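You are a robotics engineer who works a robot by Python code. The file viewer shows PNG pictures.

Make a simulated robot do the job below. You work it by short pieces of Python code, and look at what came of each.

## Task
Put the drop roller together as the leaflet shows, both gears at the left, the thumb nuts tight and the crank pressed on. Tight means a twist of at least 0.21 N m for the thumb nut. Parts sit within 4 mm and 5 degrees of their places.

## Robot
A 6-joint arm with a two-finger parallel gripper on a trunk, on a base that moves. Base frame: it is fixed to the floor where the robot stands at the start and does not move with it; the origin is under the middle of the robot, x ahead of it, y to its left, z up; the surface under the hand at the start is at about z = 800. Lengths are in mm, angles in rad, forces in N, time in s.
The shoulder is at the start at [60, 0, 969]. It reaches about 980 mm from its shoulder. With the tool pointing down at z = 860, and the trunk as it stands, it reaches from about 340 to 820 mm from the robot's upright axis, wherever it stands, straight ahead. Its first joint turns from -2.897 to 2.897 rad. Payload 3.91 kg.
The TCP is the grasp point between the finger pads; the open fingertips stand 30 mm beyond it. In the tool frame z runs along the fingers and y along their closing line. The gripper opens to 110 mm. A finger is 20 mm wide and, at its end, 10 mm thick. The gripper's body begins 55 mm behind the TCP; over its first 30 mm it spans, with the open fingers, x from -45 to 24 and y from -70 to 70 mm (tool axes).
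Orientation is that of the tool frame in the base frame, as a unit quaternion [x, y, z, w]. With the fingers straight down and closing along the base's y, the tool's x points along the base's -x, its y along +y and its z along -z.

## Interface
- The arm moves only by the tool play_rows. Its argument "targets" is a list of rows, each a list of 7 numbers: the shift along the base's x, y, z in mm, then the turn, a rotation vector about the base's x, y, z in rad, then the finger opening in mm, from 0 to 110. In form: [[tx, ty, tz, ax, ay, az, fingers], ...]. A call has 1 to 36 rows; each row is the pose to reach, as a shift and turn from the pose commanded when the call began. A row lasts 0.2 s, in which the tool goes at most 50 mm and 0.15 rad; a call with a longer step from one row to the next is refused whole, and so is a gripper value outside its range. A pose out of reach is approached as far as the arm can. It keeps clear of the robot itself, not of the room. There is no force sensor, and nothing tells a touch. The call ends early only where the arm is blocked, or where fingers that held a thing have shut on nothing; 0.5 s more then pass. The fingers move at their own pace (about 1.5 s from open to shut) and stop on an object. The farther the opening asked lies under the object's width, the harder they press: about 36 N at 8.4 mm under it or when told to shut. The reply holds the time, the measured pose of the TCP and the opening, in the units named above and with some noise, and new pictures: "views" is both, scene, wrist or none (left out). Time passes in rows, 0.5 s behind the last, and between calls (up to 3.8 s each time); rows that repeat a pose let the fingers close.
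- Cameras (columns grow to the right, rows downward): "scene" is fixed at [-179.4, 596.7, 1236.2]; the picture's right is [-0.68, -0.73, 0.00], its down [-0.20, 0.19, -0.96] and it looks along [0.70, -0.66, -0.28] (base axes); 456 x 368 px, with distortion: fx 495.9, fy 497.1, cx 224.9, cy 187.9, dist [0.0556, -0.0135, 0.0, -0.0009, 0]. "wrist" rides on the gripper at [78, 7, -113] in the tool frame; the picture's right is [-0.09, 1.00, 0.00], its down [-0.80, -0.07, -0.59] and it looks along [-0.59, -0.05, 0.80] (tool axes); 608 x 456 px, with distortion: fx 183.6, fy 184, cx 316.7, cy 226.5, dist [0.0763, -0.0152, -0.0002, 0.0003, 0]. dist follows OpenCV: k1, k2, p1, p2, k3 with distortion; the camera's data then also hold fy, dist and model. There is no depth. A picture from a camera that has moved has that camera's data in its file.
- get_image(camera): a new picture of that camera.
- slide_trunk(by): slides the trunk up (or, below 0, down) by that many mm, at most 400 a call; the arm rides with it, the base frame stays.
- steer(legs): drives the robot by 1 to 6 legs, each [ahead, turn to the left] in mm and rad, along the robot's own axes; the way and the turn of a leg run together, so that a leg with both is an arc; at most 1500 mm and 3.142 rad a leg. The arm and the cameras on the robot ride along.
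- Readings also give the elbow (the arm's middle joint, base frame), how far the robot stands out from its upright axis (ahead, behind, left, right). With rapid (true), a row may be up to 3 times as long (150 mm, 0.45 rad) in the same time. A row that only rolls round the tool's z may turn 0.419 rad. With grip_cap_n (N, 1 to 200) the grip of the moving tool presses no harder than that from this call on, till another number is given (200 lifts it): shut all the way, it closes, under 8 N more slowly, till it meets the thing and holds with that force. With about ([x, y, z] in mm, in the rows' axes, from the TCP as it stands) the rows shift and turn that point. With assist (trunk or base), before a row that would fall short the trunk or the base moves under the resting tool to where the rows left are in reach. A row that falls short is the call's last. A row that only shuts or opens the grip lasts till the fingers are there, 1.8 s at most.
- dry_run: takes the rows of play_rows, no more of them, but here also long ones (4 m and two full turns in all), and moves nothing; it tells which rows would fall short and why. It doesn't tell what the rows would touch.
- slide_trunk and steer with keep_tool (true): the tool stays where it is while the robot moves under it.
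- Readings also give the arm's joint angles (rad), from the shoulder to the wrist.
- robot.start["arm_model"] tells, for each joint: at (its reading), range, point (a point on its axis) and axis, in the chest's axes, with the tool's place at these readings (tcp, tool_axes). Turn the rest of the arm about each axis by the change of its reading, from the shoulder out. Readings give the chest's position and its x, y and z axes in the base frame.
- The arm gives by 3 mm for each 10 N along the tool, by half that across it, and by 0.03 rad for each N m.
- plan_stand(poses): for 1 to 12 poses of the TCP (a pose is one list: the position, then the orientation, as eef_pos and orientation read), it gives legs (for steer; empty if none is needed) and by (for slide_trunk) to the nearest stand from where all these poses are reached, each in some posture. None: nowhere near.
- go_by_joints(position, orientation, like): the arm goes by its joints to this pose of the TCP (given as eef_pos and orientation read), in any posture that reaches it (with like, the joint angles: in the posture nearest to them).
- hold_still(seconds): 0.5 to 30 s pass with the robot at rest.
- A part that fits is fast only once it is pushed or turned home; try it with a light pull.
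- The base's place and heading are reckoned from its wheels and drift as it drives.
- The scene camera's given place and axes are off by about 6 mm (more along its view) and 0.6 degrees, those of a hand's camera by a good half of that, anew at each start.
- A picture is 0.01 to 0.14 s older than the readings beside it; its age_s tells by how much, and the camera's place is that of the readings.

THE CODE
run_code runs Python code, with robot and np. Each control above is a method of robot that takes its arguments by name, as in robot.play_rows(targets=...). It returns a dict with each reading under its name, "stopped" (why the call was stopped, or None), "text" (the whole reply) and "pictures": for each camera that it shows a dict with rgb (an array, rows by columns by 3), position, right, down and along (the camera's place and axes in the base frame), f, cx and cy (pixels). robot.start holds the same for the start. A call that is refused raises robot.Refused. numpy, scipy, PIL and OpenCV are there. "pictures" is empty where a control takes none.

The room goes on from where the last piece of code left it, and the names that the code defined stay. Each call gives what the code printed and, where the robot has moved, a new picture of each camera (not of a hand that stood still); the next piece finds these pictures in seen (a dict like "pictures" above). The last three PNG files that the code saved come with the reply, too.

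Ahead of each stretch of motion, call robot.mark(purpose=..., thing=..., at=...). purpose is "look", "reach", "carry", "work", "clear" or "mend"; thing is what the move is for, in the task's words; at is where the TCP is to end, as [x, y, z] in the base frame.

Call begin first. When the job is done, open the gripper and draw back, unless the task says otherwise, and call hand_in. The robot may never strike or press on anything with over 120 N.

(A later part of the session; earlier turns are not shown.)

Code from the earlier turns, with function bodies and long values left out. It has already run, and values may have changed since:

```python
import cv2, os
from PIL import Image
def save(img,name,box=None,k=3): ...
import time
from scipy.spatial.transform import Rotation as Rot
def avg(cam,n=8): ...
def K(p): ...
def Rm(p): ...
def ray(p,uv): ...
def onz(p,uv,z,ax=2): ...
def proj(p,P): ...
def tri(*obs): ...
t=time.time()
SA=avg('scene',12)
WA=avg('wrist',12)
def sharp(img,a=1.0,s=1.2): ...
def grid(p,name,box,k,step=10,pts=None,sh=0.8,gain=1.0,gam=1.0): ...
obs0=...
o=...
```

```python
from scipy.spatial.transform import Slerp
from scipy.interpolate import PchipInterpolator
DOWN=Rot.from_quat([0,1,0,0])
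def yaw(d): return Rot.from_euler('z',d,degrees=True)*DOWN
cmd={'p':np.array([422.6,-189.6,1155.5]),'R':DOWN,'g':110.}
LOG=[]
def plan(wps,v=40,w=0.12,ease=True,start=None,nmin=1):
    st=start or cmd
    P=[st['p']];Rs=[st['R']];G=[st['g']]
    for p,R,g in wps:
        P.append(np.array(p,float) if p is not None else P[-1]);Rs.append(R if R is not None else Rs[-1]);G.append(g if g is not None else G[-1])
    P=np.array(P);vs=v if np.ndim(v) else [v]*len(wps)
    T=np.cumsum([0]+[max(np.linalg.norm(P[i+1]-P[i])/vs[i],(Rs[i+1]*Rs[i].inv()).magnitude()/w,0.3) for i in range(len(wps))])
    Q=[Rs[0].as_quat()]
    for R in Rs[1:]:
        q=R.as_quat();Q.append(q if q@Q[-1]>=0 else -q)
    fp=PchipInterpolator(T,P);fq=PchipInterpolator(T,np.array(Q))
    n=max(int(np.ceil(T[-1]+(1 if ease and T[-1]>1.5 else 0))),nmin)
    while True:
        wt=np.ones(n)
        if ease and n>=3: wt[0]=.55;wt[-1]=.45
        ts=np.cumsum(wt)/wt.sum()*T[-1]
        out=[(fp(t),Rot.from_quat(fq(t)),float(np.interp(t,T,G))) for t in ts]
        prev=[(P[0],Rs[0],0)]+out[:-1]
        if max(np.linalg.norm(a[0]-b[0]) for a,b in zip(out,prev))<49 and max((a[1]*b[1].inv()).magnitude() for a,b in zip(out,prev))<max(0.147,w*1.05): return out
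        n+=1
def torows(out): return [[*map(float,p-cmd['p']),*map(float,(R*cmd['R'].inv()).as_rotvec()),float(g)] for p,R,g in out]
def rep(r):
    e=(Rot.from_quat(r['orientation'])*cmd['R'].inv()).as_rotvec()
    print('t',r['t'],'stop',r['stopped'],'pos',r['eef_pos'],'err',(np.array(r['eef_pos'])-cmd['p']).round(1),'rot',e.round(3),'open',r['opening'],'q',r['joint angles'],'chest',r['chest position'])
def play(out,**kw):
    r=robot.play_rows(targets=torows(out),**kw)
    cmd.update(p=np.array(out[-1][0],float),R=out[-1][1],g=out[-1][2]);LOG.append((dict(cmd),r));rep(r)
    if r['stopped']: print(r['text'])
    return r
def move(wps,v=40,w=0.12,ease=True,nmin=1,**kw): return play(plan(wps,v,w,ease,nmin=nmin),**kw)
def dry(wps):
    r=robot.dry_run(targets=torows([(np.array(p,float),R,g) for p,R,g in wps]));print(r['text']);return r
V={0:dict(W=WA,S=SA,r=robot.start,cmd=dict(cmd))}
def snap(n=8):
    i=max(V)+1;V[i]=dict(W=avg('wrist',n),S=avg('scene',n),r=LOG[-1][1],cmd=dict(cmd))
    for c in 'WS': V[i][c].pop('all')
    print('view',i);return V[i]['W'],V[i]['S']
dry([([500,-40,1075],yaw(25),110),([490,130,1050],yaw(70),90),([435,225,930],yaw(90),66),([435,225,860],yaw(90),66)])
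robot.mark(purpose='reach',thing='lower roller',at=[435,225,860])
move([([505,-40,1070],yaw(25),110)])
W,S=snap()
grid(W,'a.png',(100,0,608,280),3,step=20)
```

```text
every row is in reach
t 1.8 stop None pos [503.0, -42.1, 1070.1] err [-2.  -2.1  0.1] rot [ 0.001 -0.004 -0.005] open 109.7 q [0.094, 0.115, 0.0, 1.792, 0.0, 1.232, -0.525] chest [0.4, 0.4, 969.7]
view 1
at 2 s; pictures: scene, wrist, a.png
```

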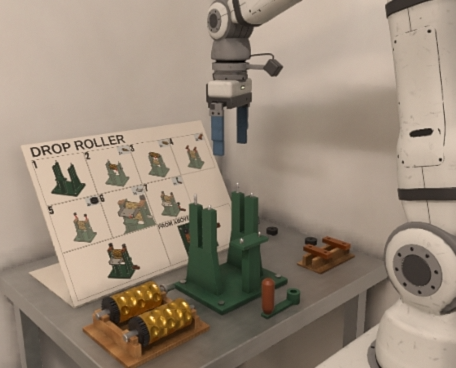

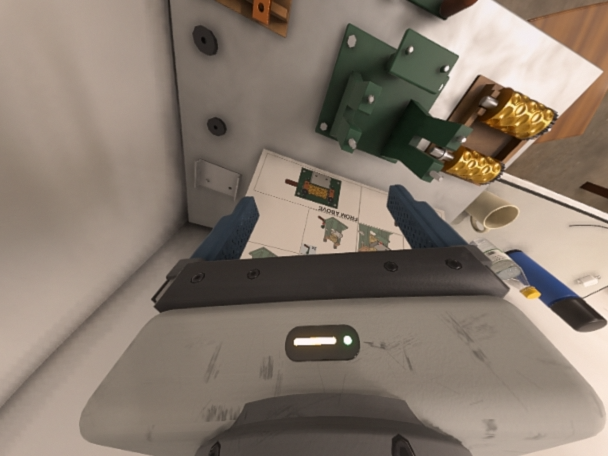

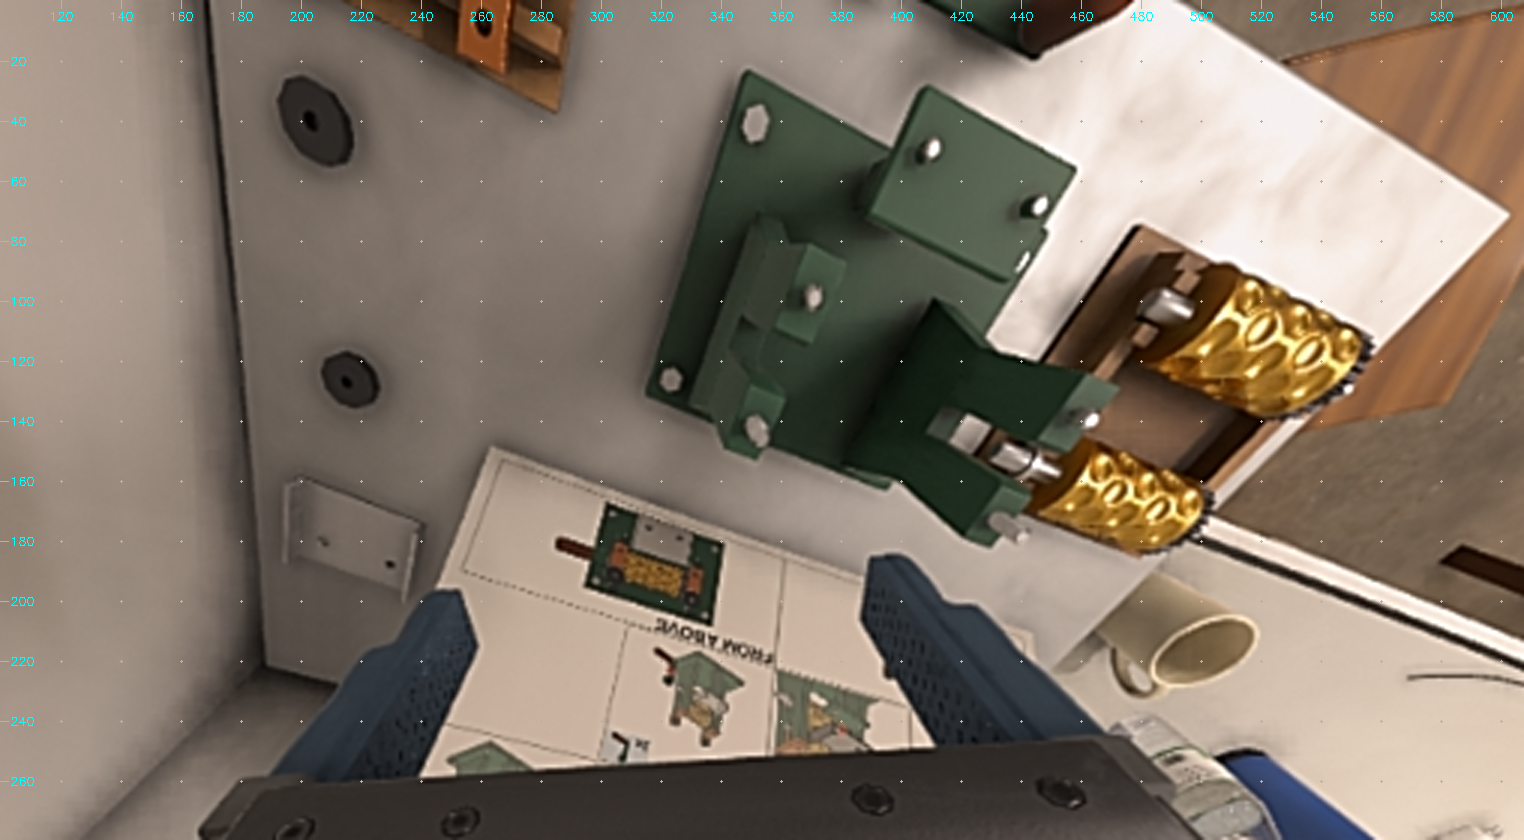

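```python
r=robot.get_image(camera='wrist');print(r['text']);print({k:v for k,v in r.items() if k not in('pictures','text')})
print(W['position'],r['pictures']['wrist']['position'],seen['wrist']['position'])
print(W['along'],r['pictures']['wrist']['along'],W['right'],r['pictures']['wrist']['right'])
def rect(p,O,ux,uy,w,h,k,name=None,sh=1.0,gam=1.0):
    u,v=np.meshgrid(np.arange(int(w*k))/k,np.arange(int(h*k))/k)
    P=np.array(O,float)+u[...,None]*np.array(ux,float)+v[...,None]*np.array(uy,float)
    uv=projf(p,P.reshape(-1,3)).reshape(*u.shape,2).astype(np.float32)
    im=cv2.remap(sharp(p['rgb'].astype(np.float32),sh),uv[...,0],uv[...,1],cv2.INTER_CUBIC)
    im=(255*(np.clip(im,0,255)/255)**gam).astype(np.uint8)
    if name: Image.fromarray(im).save(name)
    return im
def projf(p,P,R=None,o=None):
    c=(np.atleast_2d(P)-(p['position'] if o is None else o))@(Rm(p) if R is None else R).T
    x=c[:,0]/c[:,2];y=c[:,1]/c[:,2];r2=x*x+y*y;k1,k2,p1,p2,k3=p['dist'];f=1+k1*r2+k2*r2**2
    return np.stack([p['f']*(x*f+2*p1*x*y+p2*(r2+2*x*x))+p['cx'],p['fy']*(y*f+p1*(r2+2*y*y)+2*p2*x*y)+p['cy']],1)
W,S=snap()
LO=np.array([691,273,1064.]);Ld=np.array([545,273,810.])-LO;Ld/=np.linalg.norm(Ld)
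rect(W,LO+Ld*120+[0,-90,0],[0,-1,0],Ld,320,180,4.5,'a.png');
```

```text
taken
{'stopped': None, 'taken': ''}
[ 428.7  -69.7 1183.4] [ 428.7  -69.7 1183.4] [ 428.7  -69.7 1183.4]
[ 0.5633  0.2008 -0.8015] [ 0.5633  0.2008 -0.8015] [-3.368e-01  9.416e-01 -9.000e-04] [-3.368e-01  9.416e-01 -9.000e-04]
view 2
at 2 s; pictures: a.png
```

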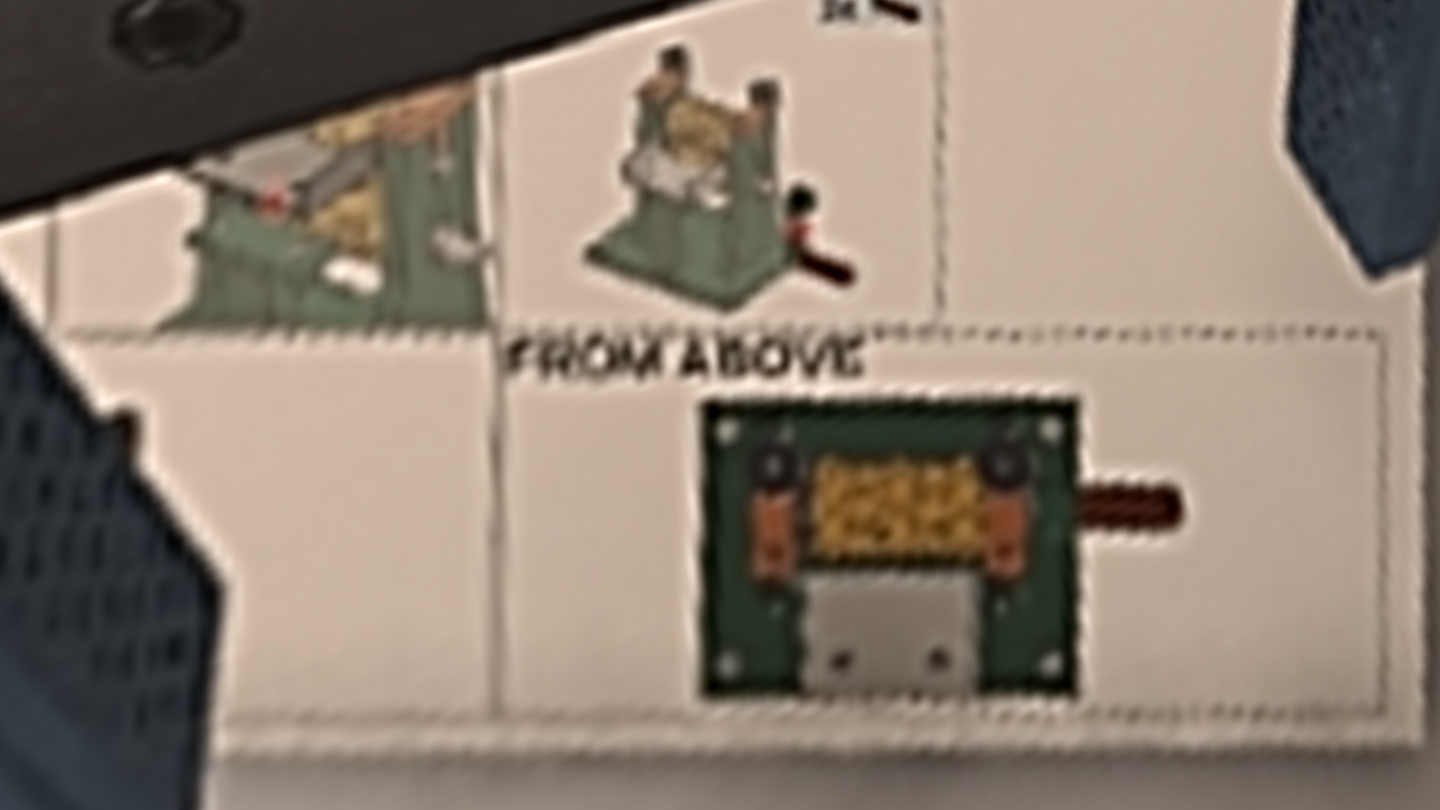

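```python
move([([485,70,1050],yaw(70),110)],v=35)
W,S=snap()
grid(W,'a.png',(0,0,608,280),2.5,step=20)
rect(W,LO,[0,-1,0],Ld,410,300,3.5,'c.png');
move([([455,170,1040],yaw(88),90),([440,222,960],yaw(90),70)],v=35)
W,S=snap()
grid(W,'b.png',(150,0,550,280),4,step=20)
```

```text
t 3.9 stop None pos [484.0, 70.5, 1049.8] err [-1.   0.5 -0.2] rot [-0.001 -0.006  0.004] open 109.7 q [-0.166, 0.089, 0.0, 1.881, -0.002, 1.166, -1.059] chest [0.5, 0.6, 969.6]
view 3
t 5.8 stop None pos [438.3, 223.4, 959.1] err [-1.7  1.4 -0.9] rot [-0.003  0.     0.003] open 69.7 q [-0.534, 0.208, 0.0, 1.997, -0.003, 0.939, -1.037] chest [0.4, 0.5, 969.7]
view 4
at 6 s; pictures: scene, wrist, a.png, c.png, b.png
```

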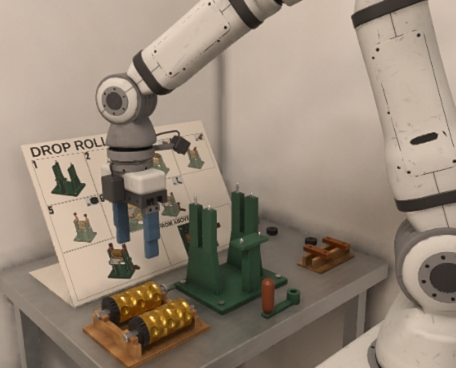

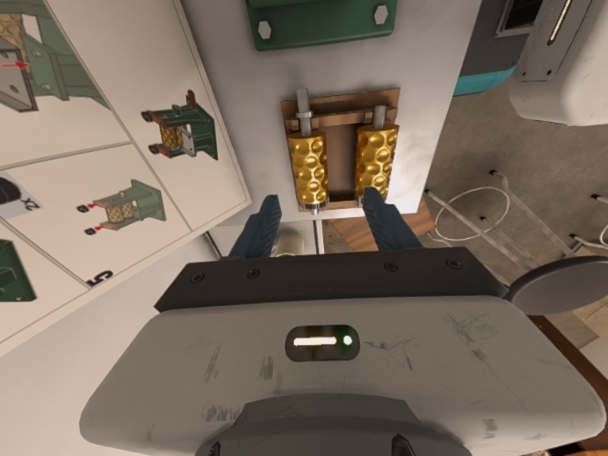

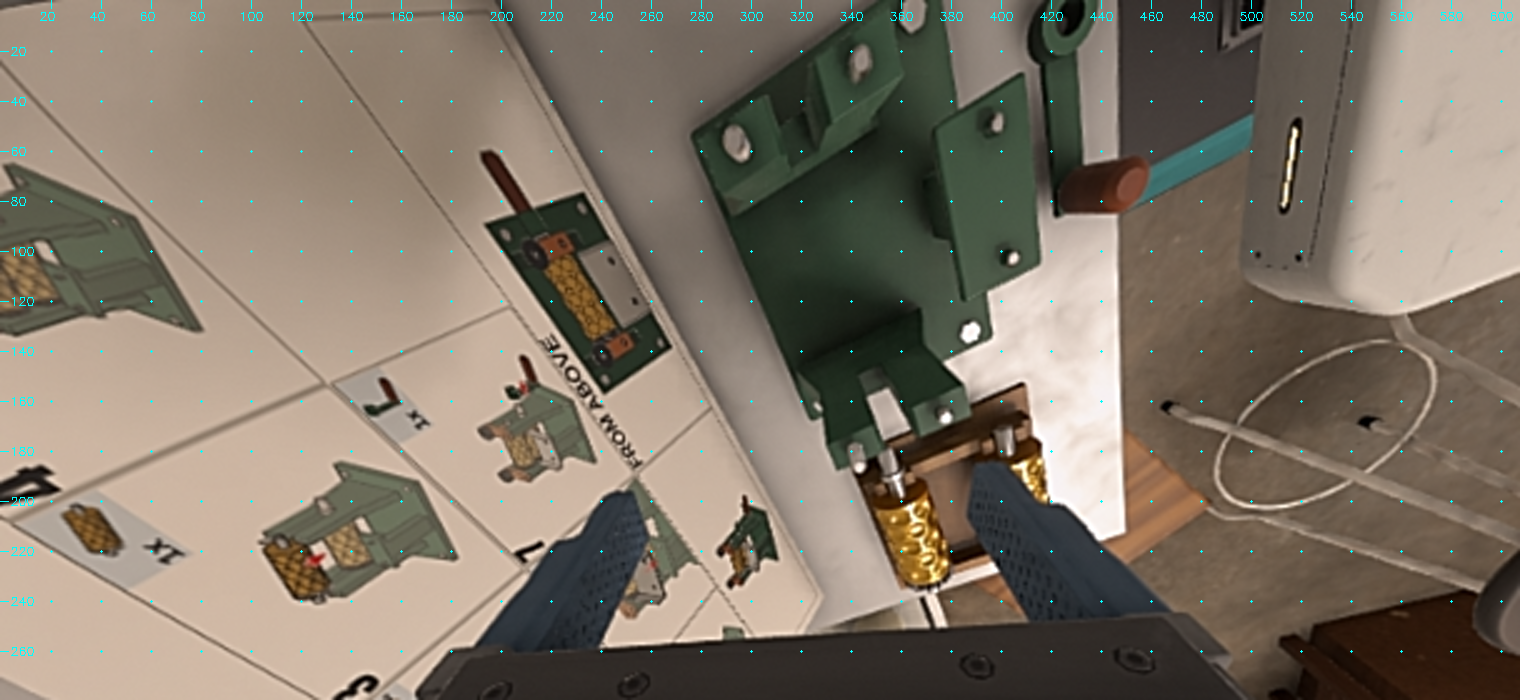

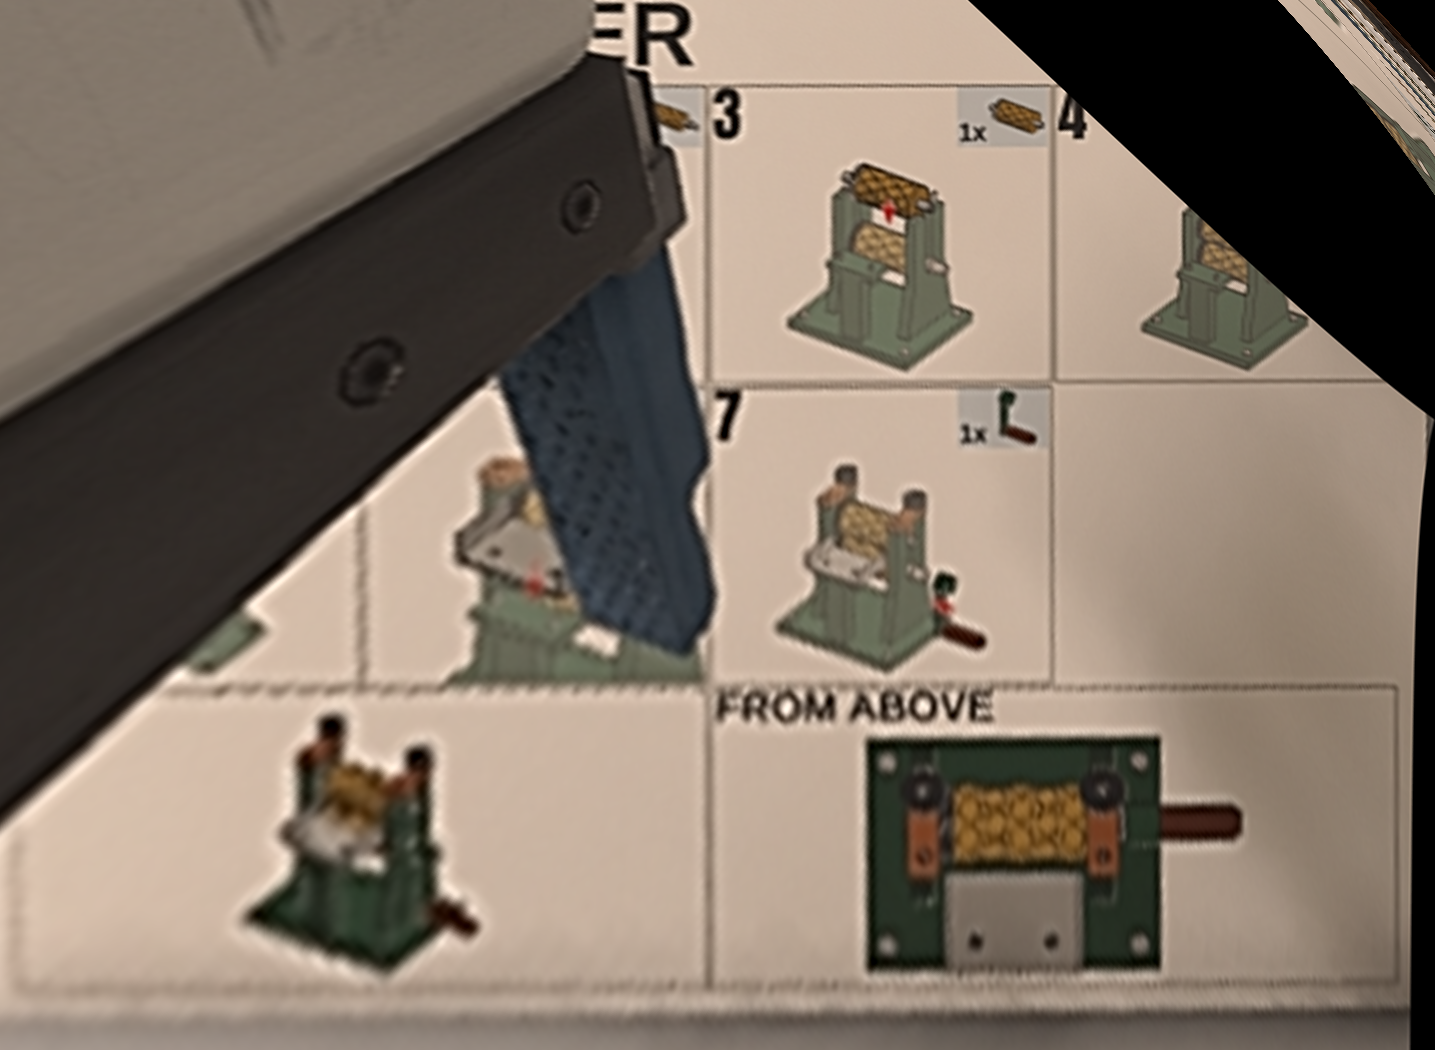

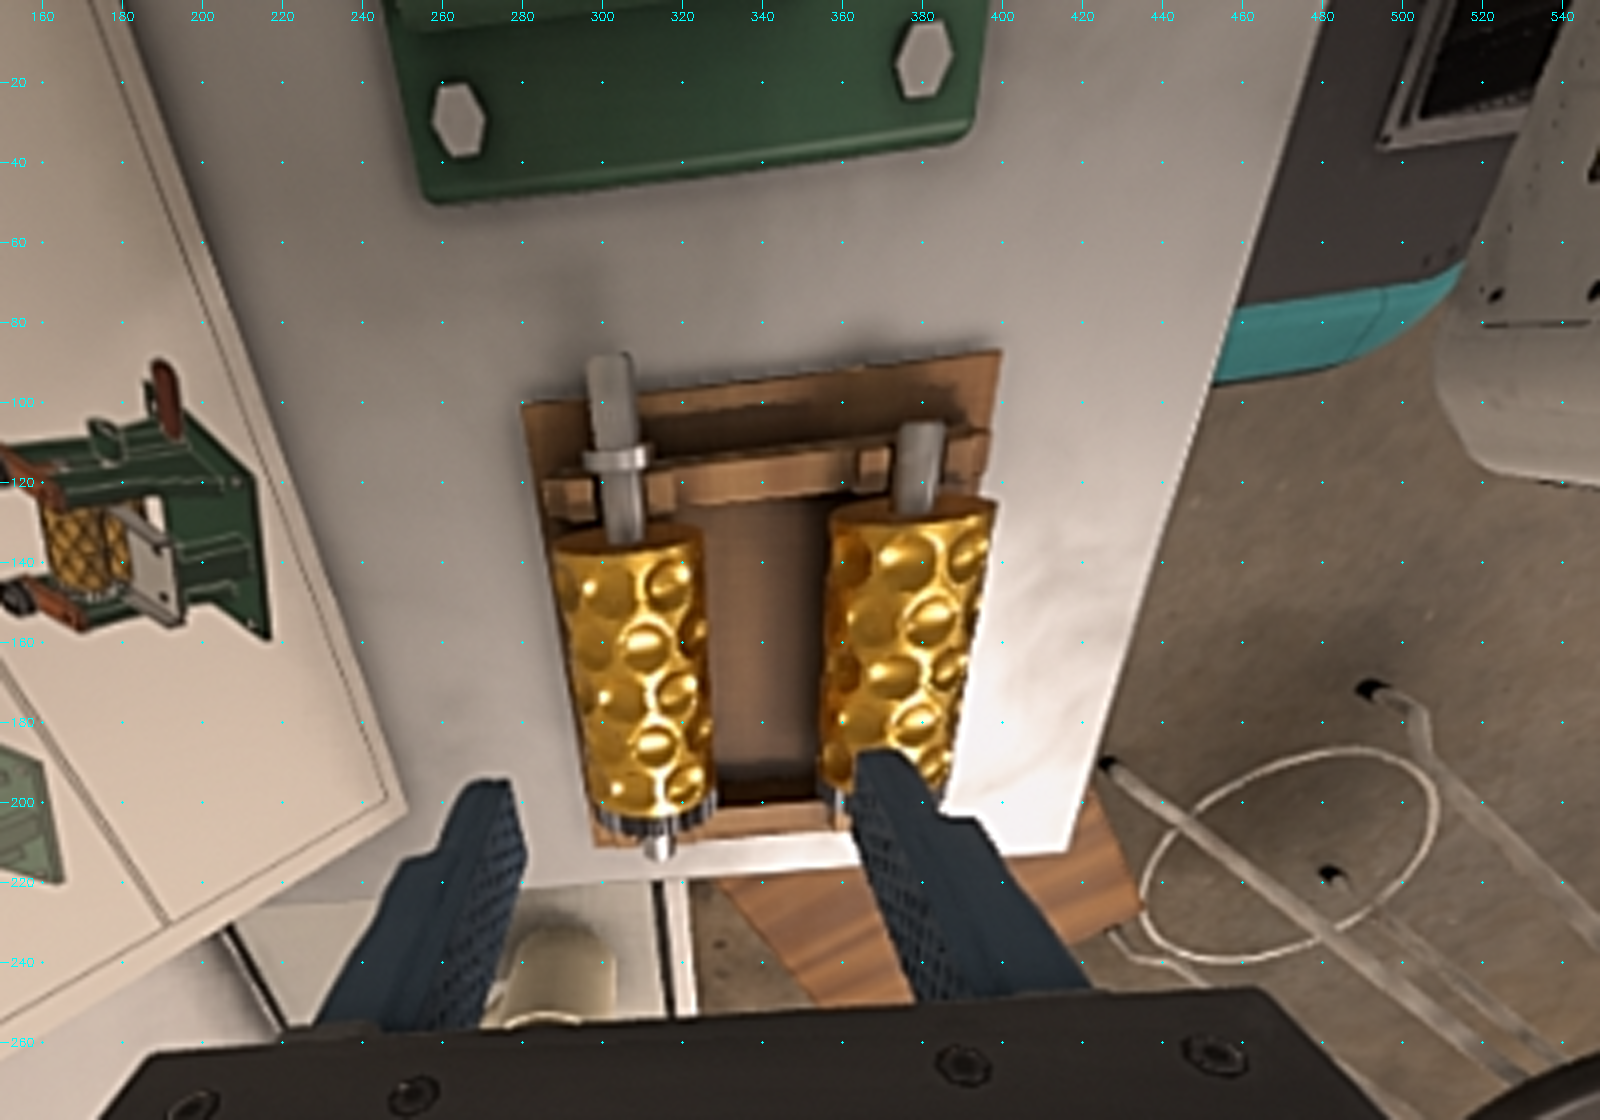

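```python
grid(V[2]['W'],'a.png',(305,15,485,190),7,gam=0.7)
grid(V[3]['W'],'b.png',(270,0,460,195),7,gam=0.7)
grid(V[4]['W'],'c.png',(240,0,420,225),6,gam=0.7)
```

```text
at 6 s; pictures: a.png, b.png, c.png
```

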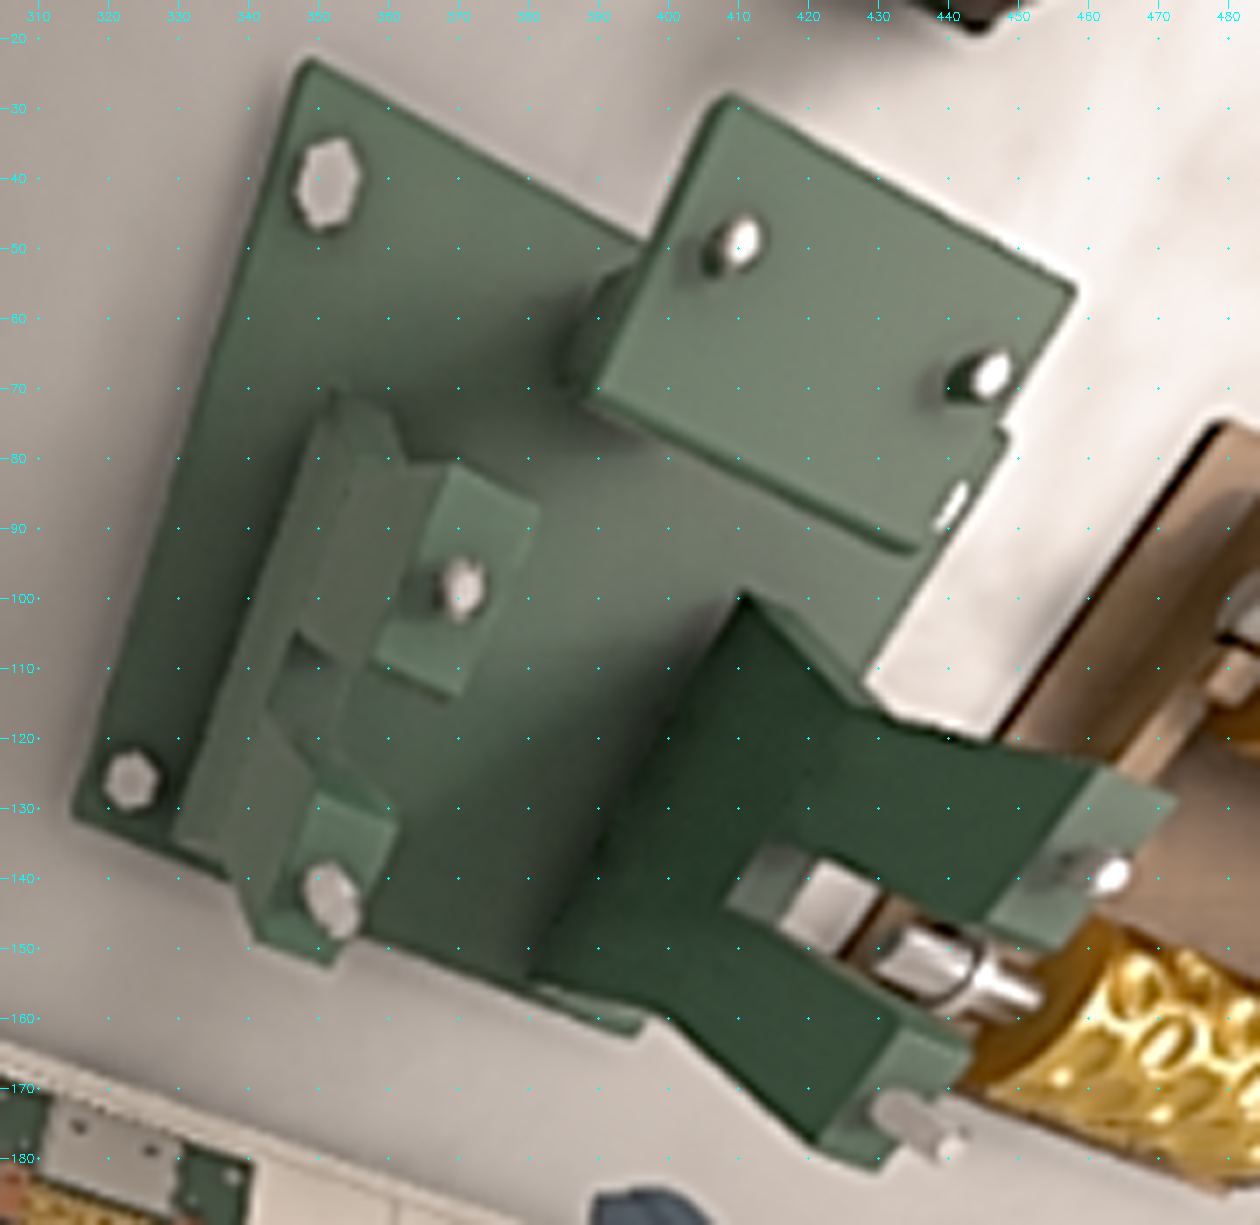

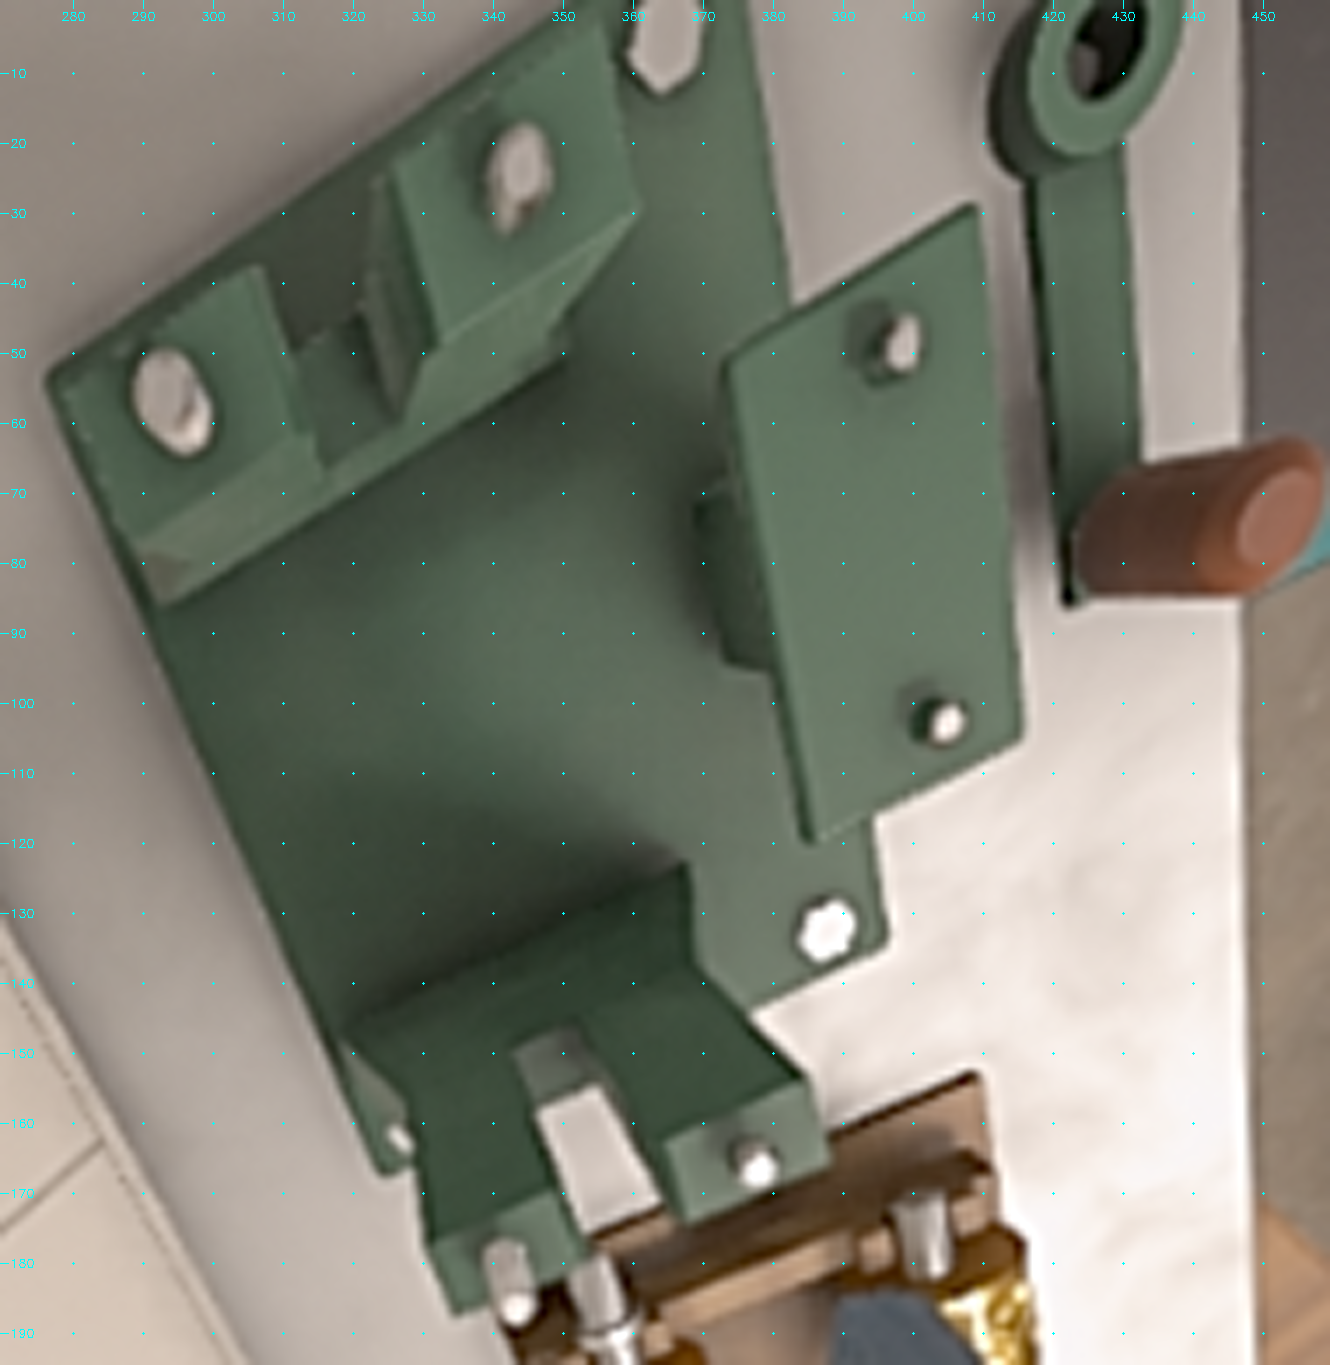

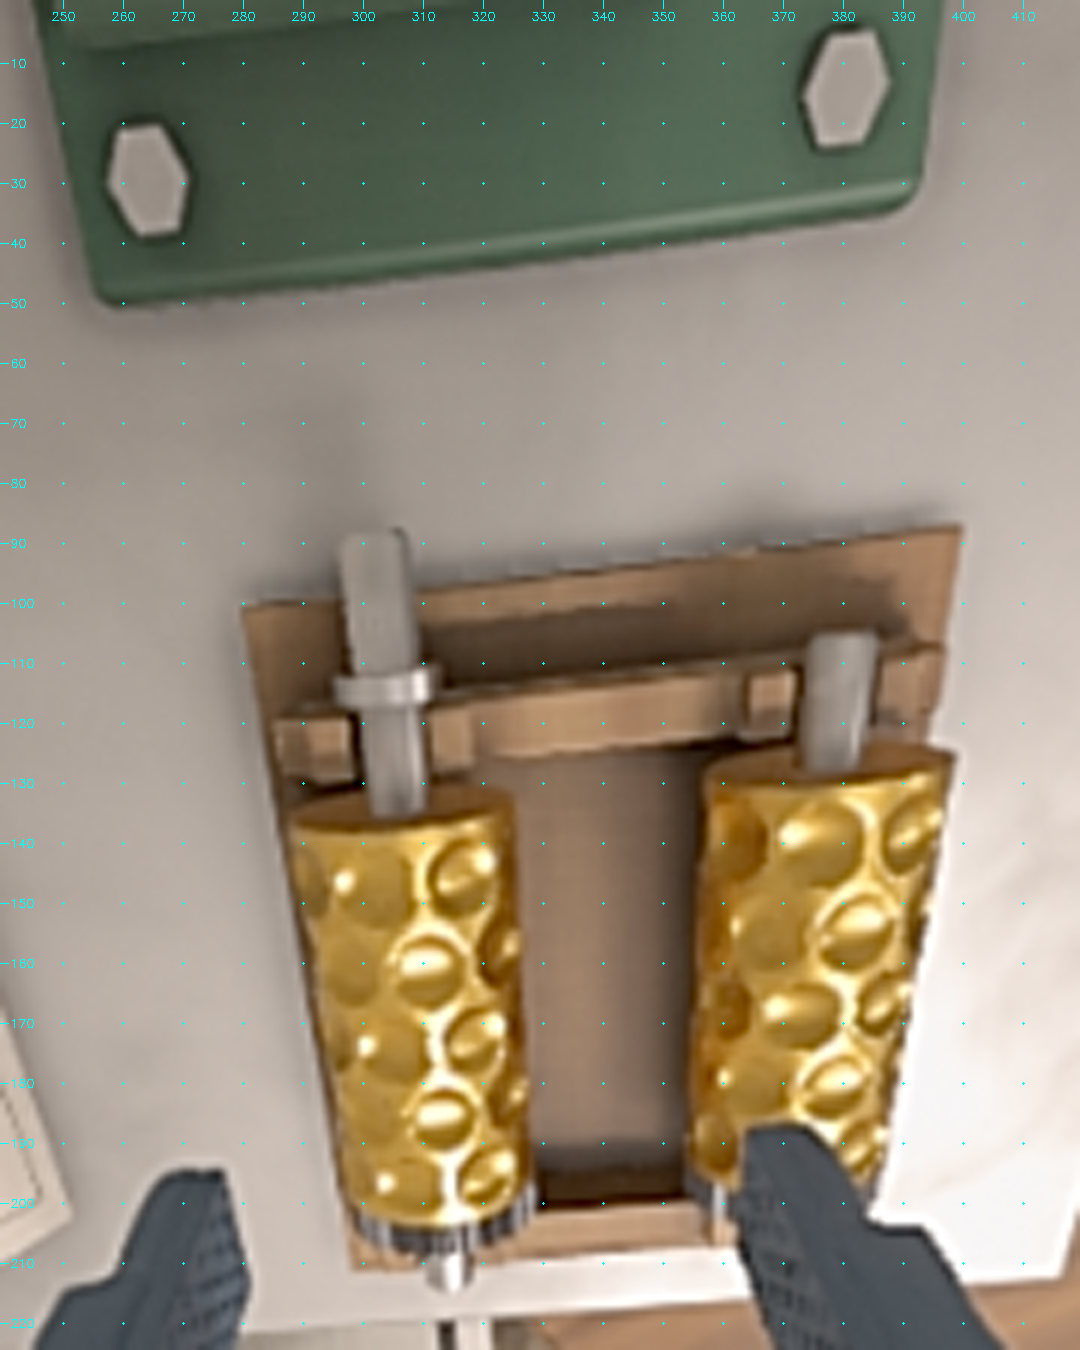

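```python
for i in (0,2,3,4):
    r=V[i]['r'];W=V[i]['W'];Rt=Rot.from_quat(r['orientation'])
    print(i,Rt.inv().apply(W['position']-r['eef_pos']).round(2),(Rm(W)@Rt.as_matrix()).round(4).tolist(),r['orientation'])
def fingers(p,R,g):
    L=[]
    for s in(1,-1):
        c=np.array([[10,s*g/2,30],[-10,s*g/2,30],[-10,s*(g/2+10),30],[10,s*(g/2+10),30],[10,s*g/2,30]]);L.append(c)
        for q in c[:2]: L.append(np.array([q,q-[0,0,70]]))
    return [p+R.apply(l) for l in L]
def fv(i): r=V[i]['r'];return fingers(np.array(r['eef_pos']),Rot.from_quat(r['orientation']),r['opening'])
def hcat(names,out,vert=False):
    ims=[Image.open(n) for n in names]
    if vert: C=Image.new('RGB',(max(i.width for i in ims),sum(i.height for i in ims)))
    else: C=Image.new('RGB',(sum(i.width for i in ims),max(i.height for i in ims)))
    x=0
    for i in ims: C.paste(i,(0,x) if vert else (x,0));x+=i.height if vert else i.width
    C.save(out)
grid(V[0]['S'],'1.bmp',(280,60,345,110),9,pts=fv(0));grid(V[2]['S'],'2.bmp',(200,110,265,160),9,pts=fv(2))
u=proj(V[3]['S'],V[3]['r']['eef_pos'])[0].astype(int);grid(V[3]['S'],'3.bmp',(u[0]-32,u[1]-20,u[0]+33,u[1]+30),9,pts=fv(3));grid(V[4]['S'],'4.bmp',(105,215,170,265),9,pts=fv(4))
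hcat(['1.bmp','2.bmp'],'5.bmp');hcat(['3.bmp','4.bmp'],'6.bmp');hcat(['5.bmp','6.bmp'],'a.png',True)
grid(V[0]['W'],'1.bmp',(215,175,425,245),7,pts=fv(0),gam=.7);grid(V[4]['W'],'2.bmp',(215,175,425,245),7,pts=fv(4),gam=.7);hcat(['1.bmp','2.bmp'],'b.png',True)
```

```text
0 [  79.71    6.74 -111.6 ] [[-0.0857, 0.9963, -0.0007], [-0.8005, -0.0693, -0.5954], [-0.5932, -0.0504, 0.8035]] [0.001, 1.0, 0.0, 0.0]
2 [  78.59    5.89 -113.61] [[-0.0876, 0.9962, 0.0004], [-0.8008, -0.0702, -0.5948], [-0.5925, -0.0524, 0.8039]] [-0.214, 0.977, 0.0, 0.002]
3 [  80.27    7.44 -111.82] [[-0.087, 0.9962, -0.0], [-0.8008, -0.0699, -0.5948], [-0.5926, -0.0517, 0.8039]] [-0.575, 0.818, -0.002, 0.002]
4 [  79.      6.42 -113.68] [[-0.0885, 0.9961, -0.0006], [-0.8002, -0.0715, -0.5955], [-0.5932, -0.0522, 0.8033]] [0.708, -0.706, 0.001, 0.001]
at 6 s; pictures: a.png, b.png
```

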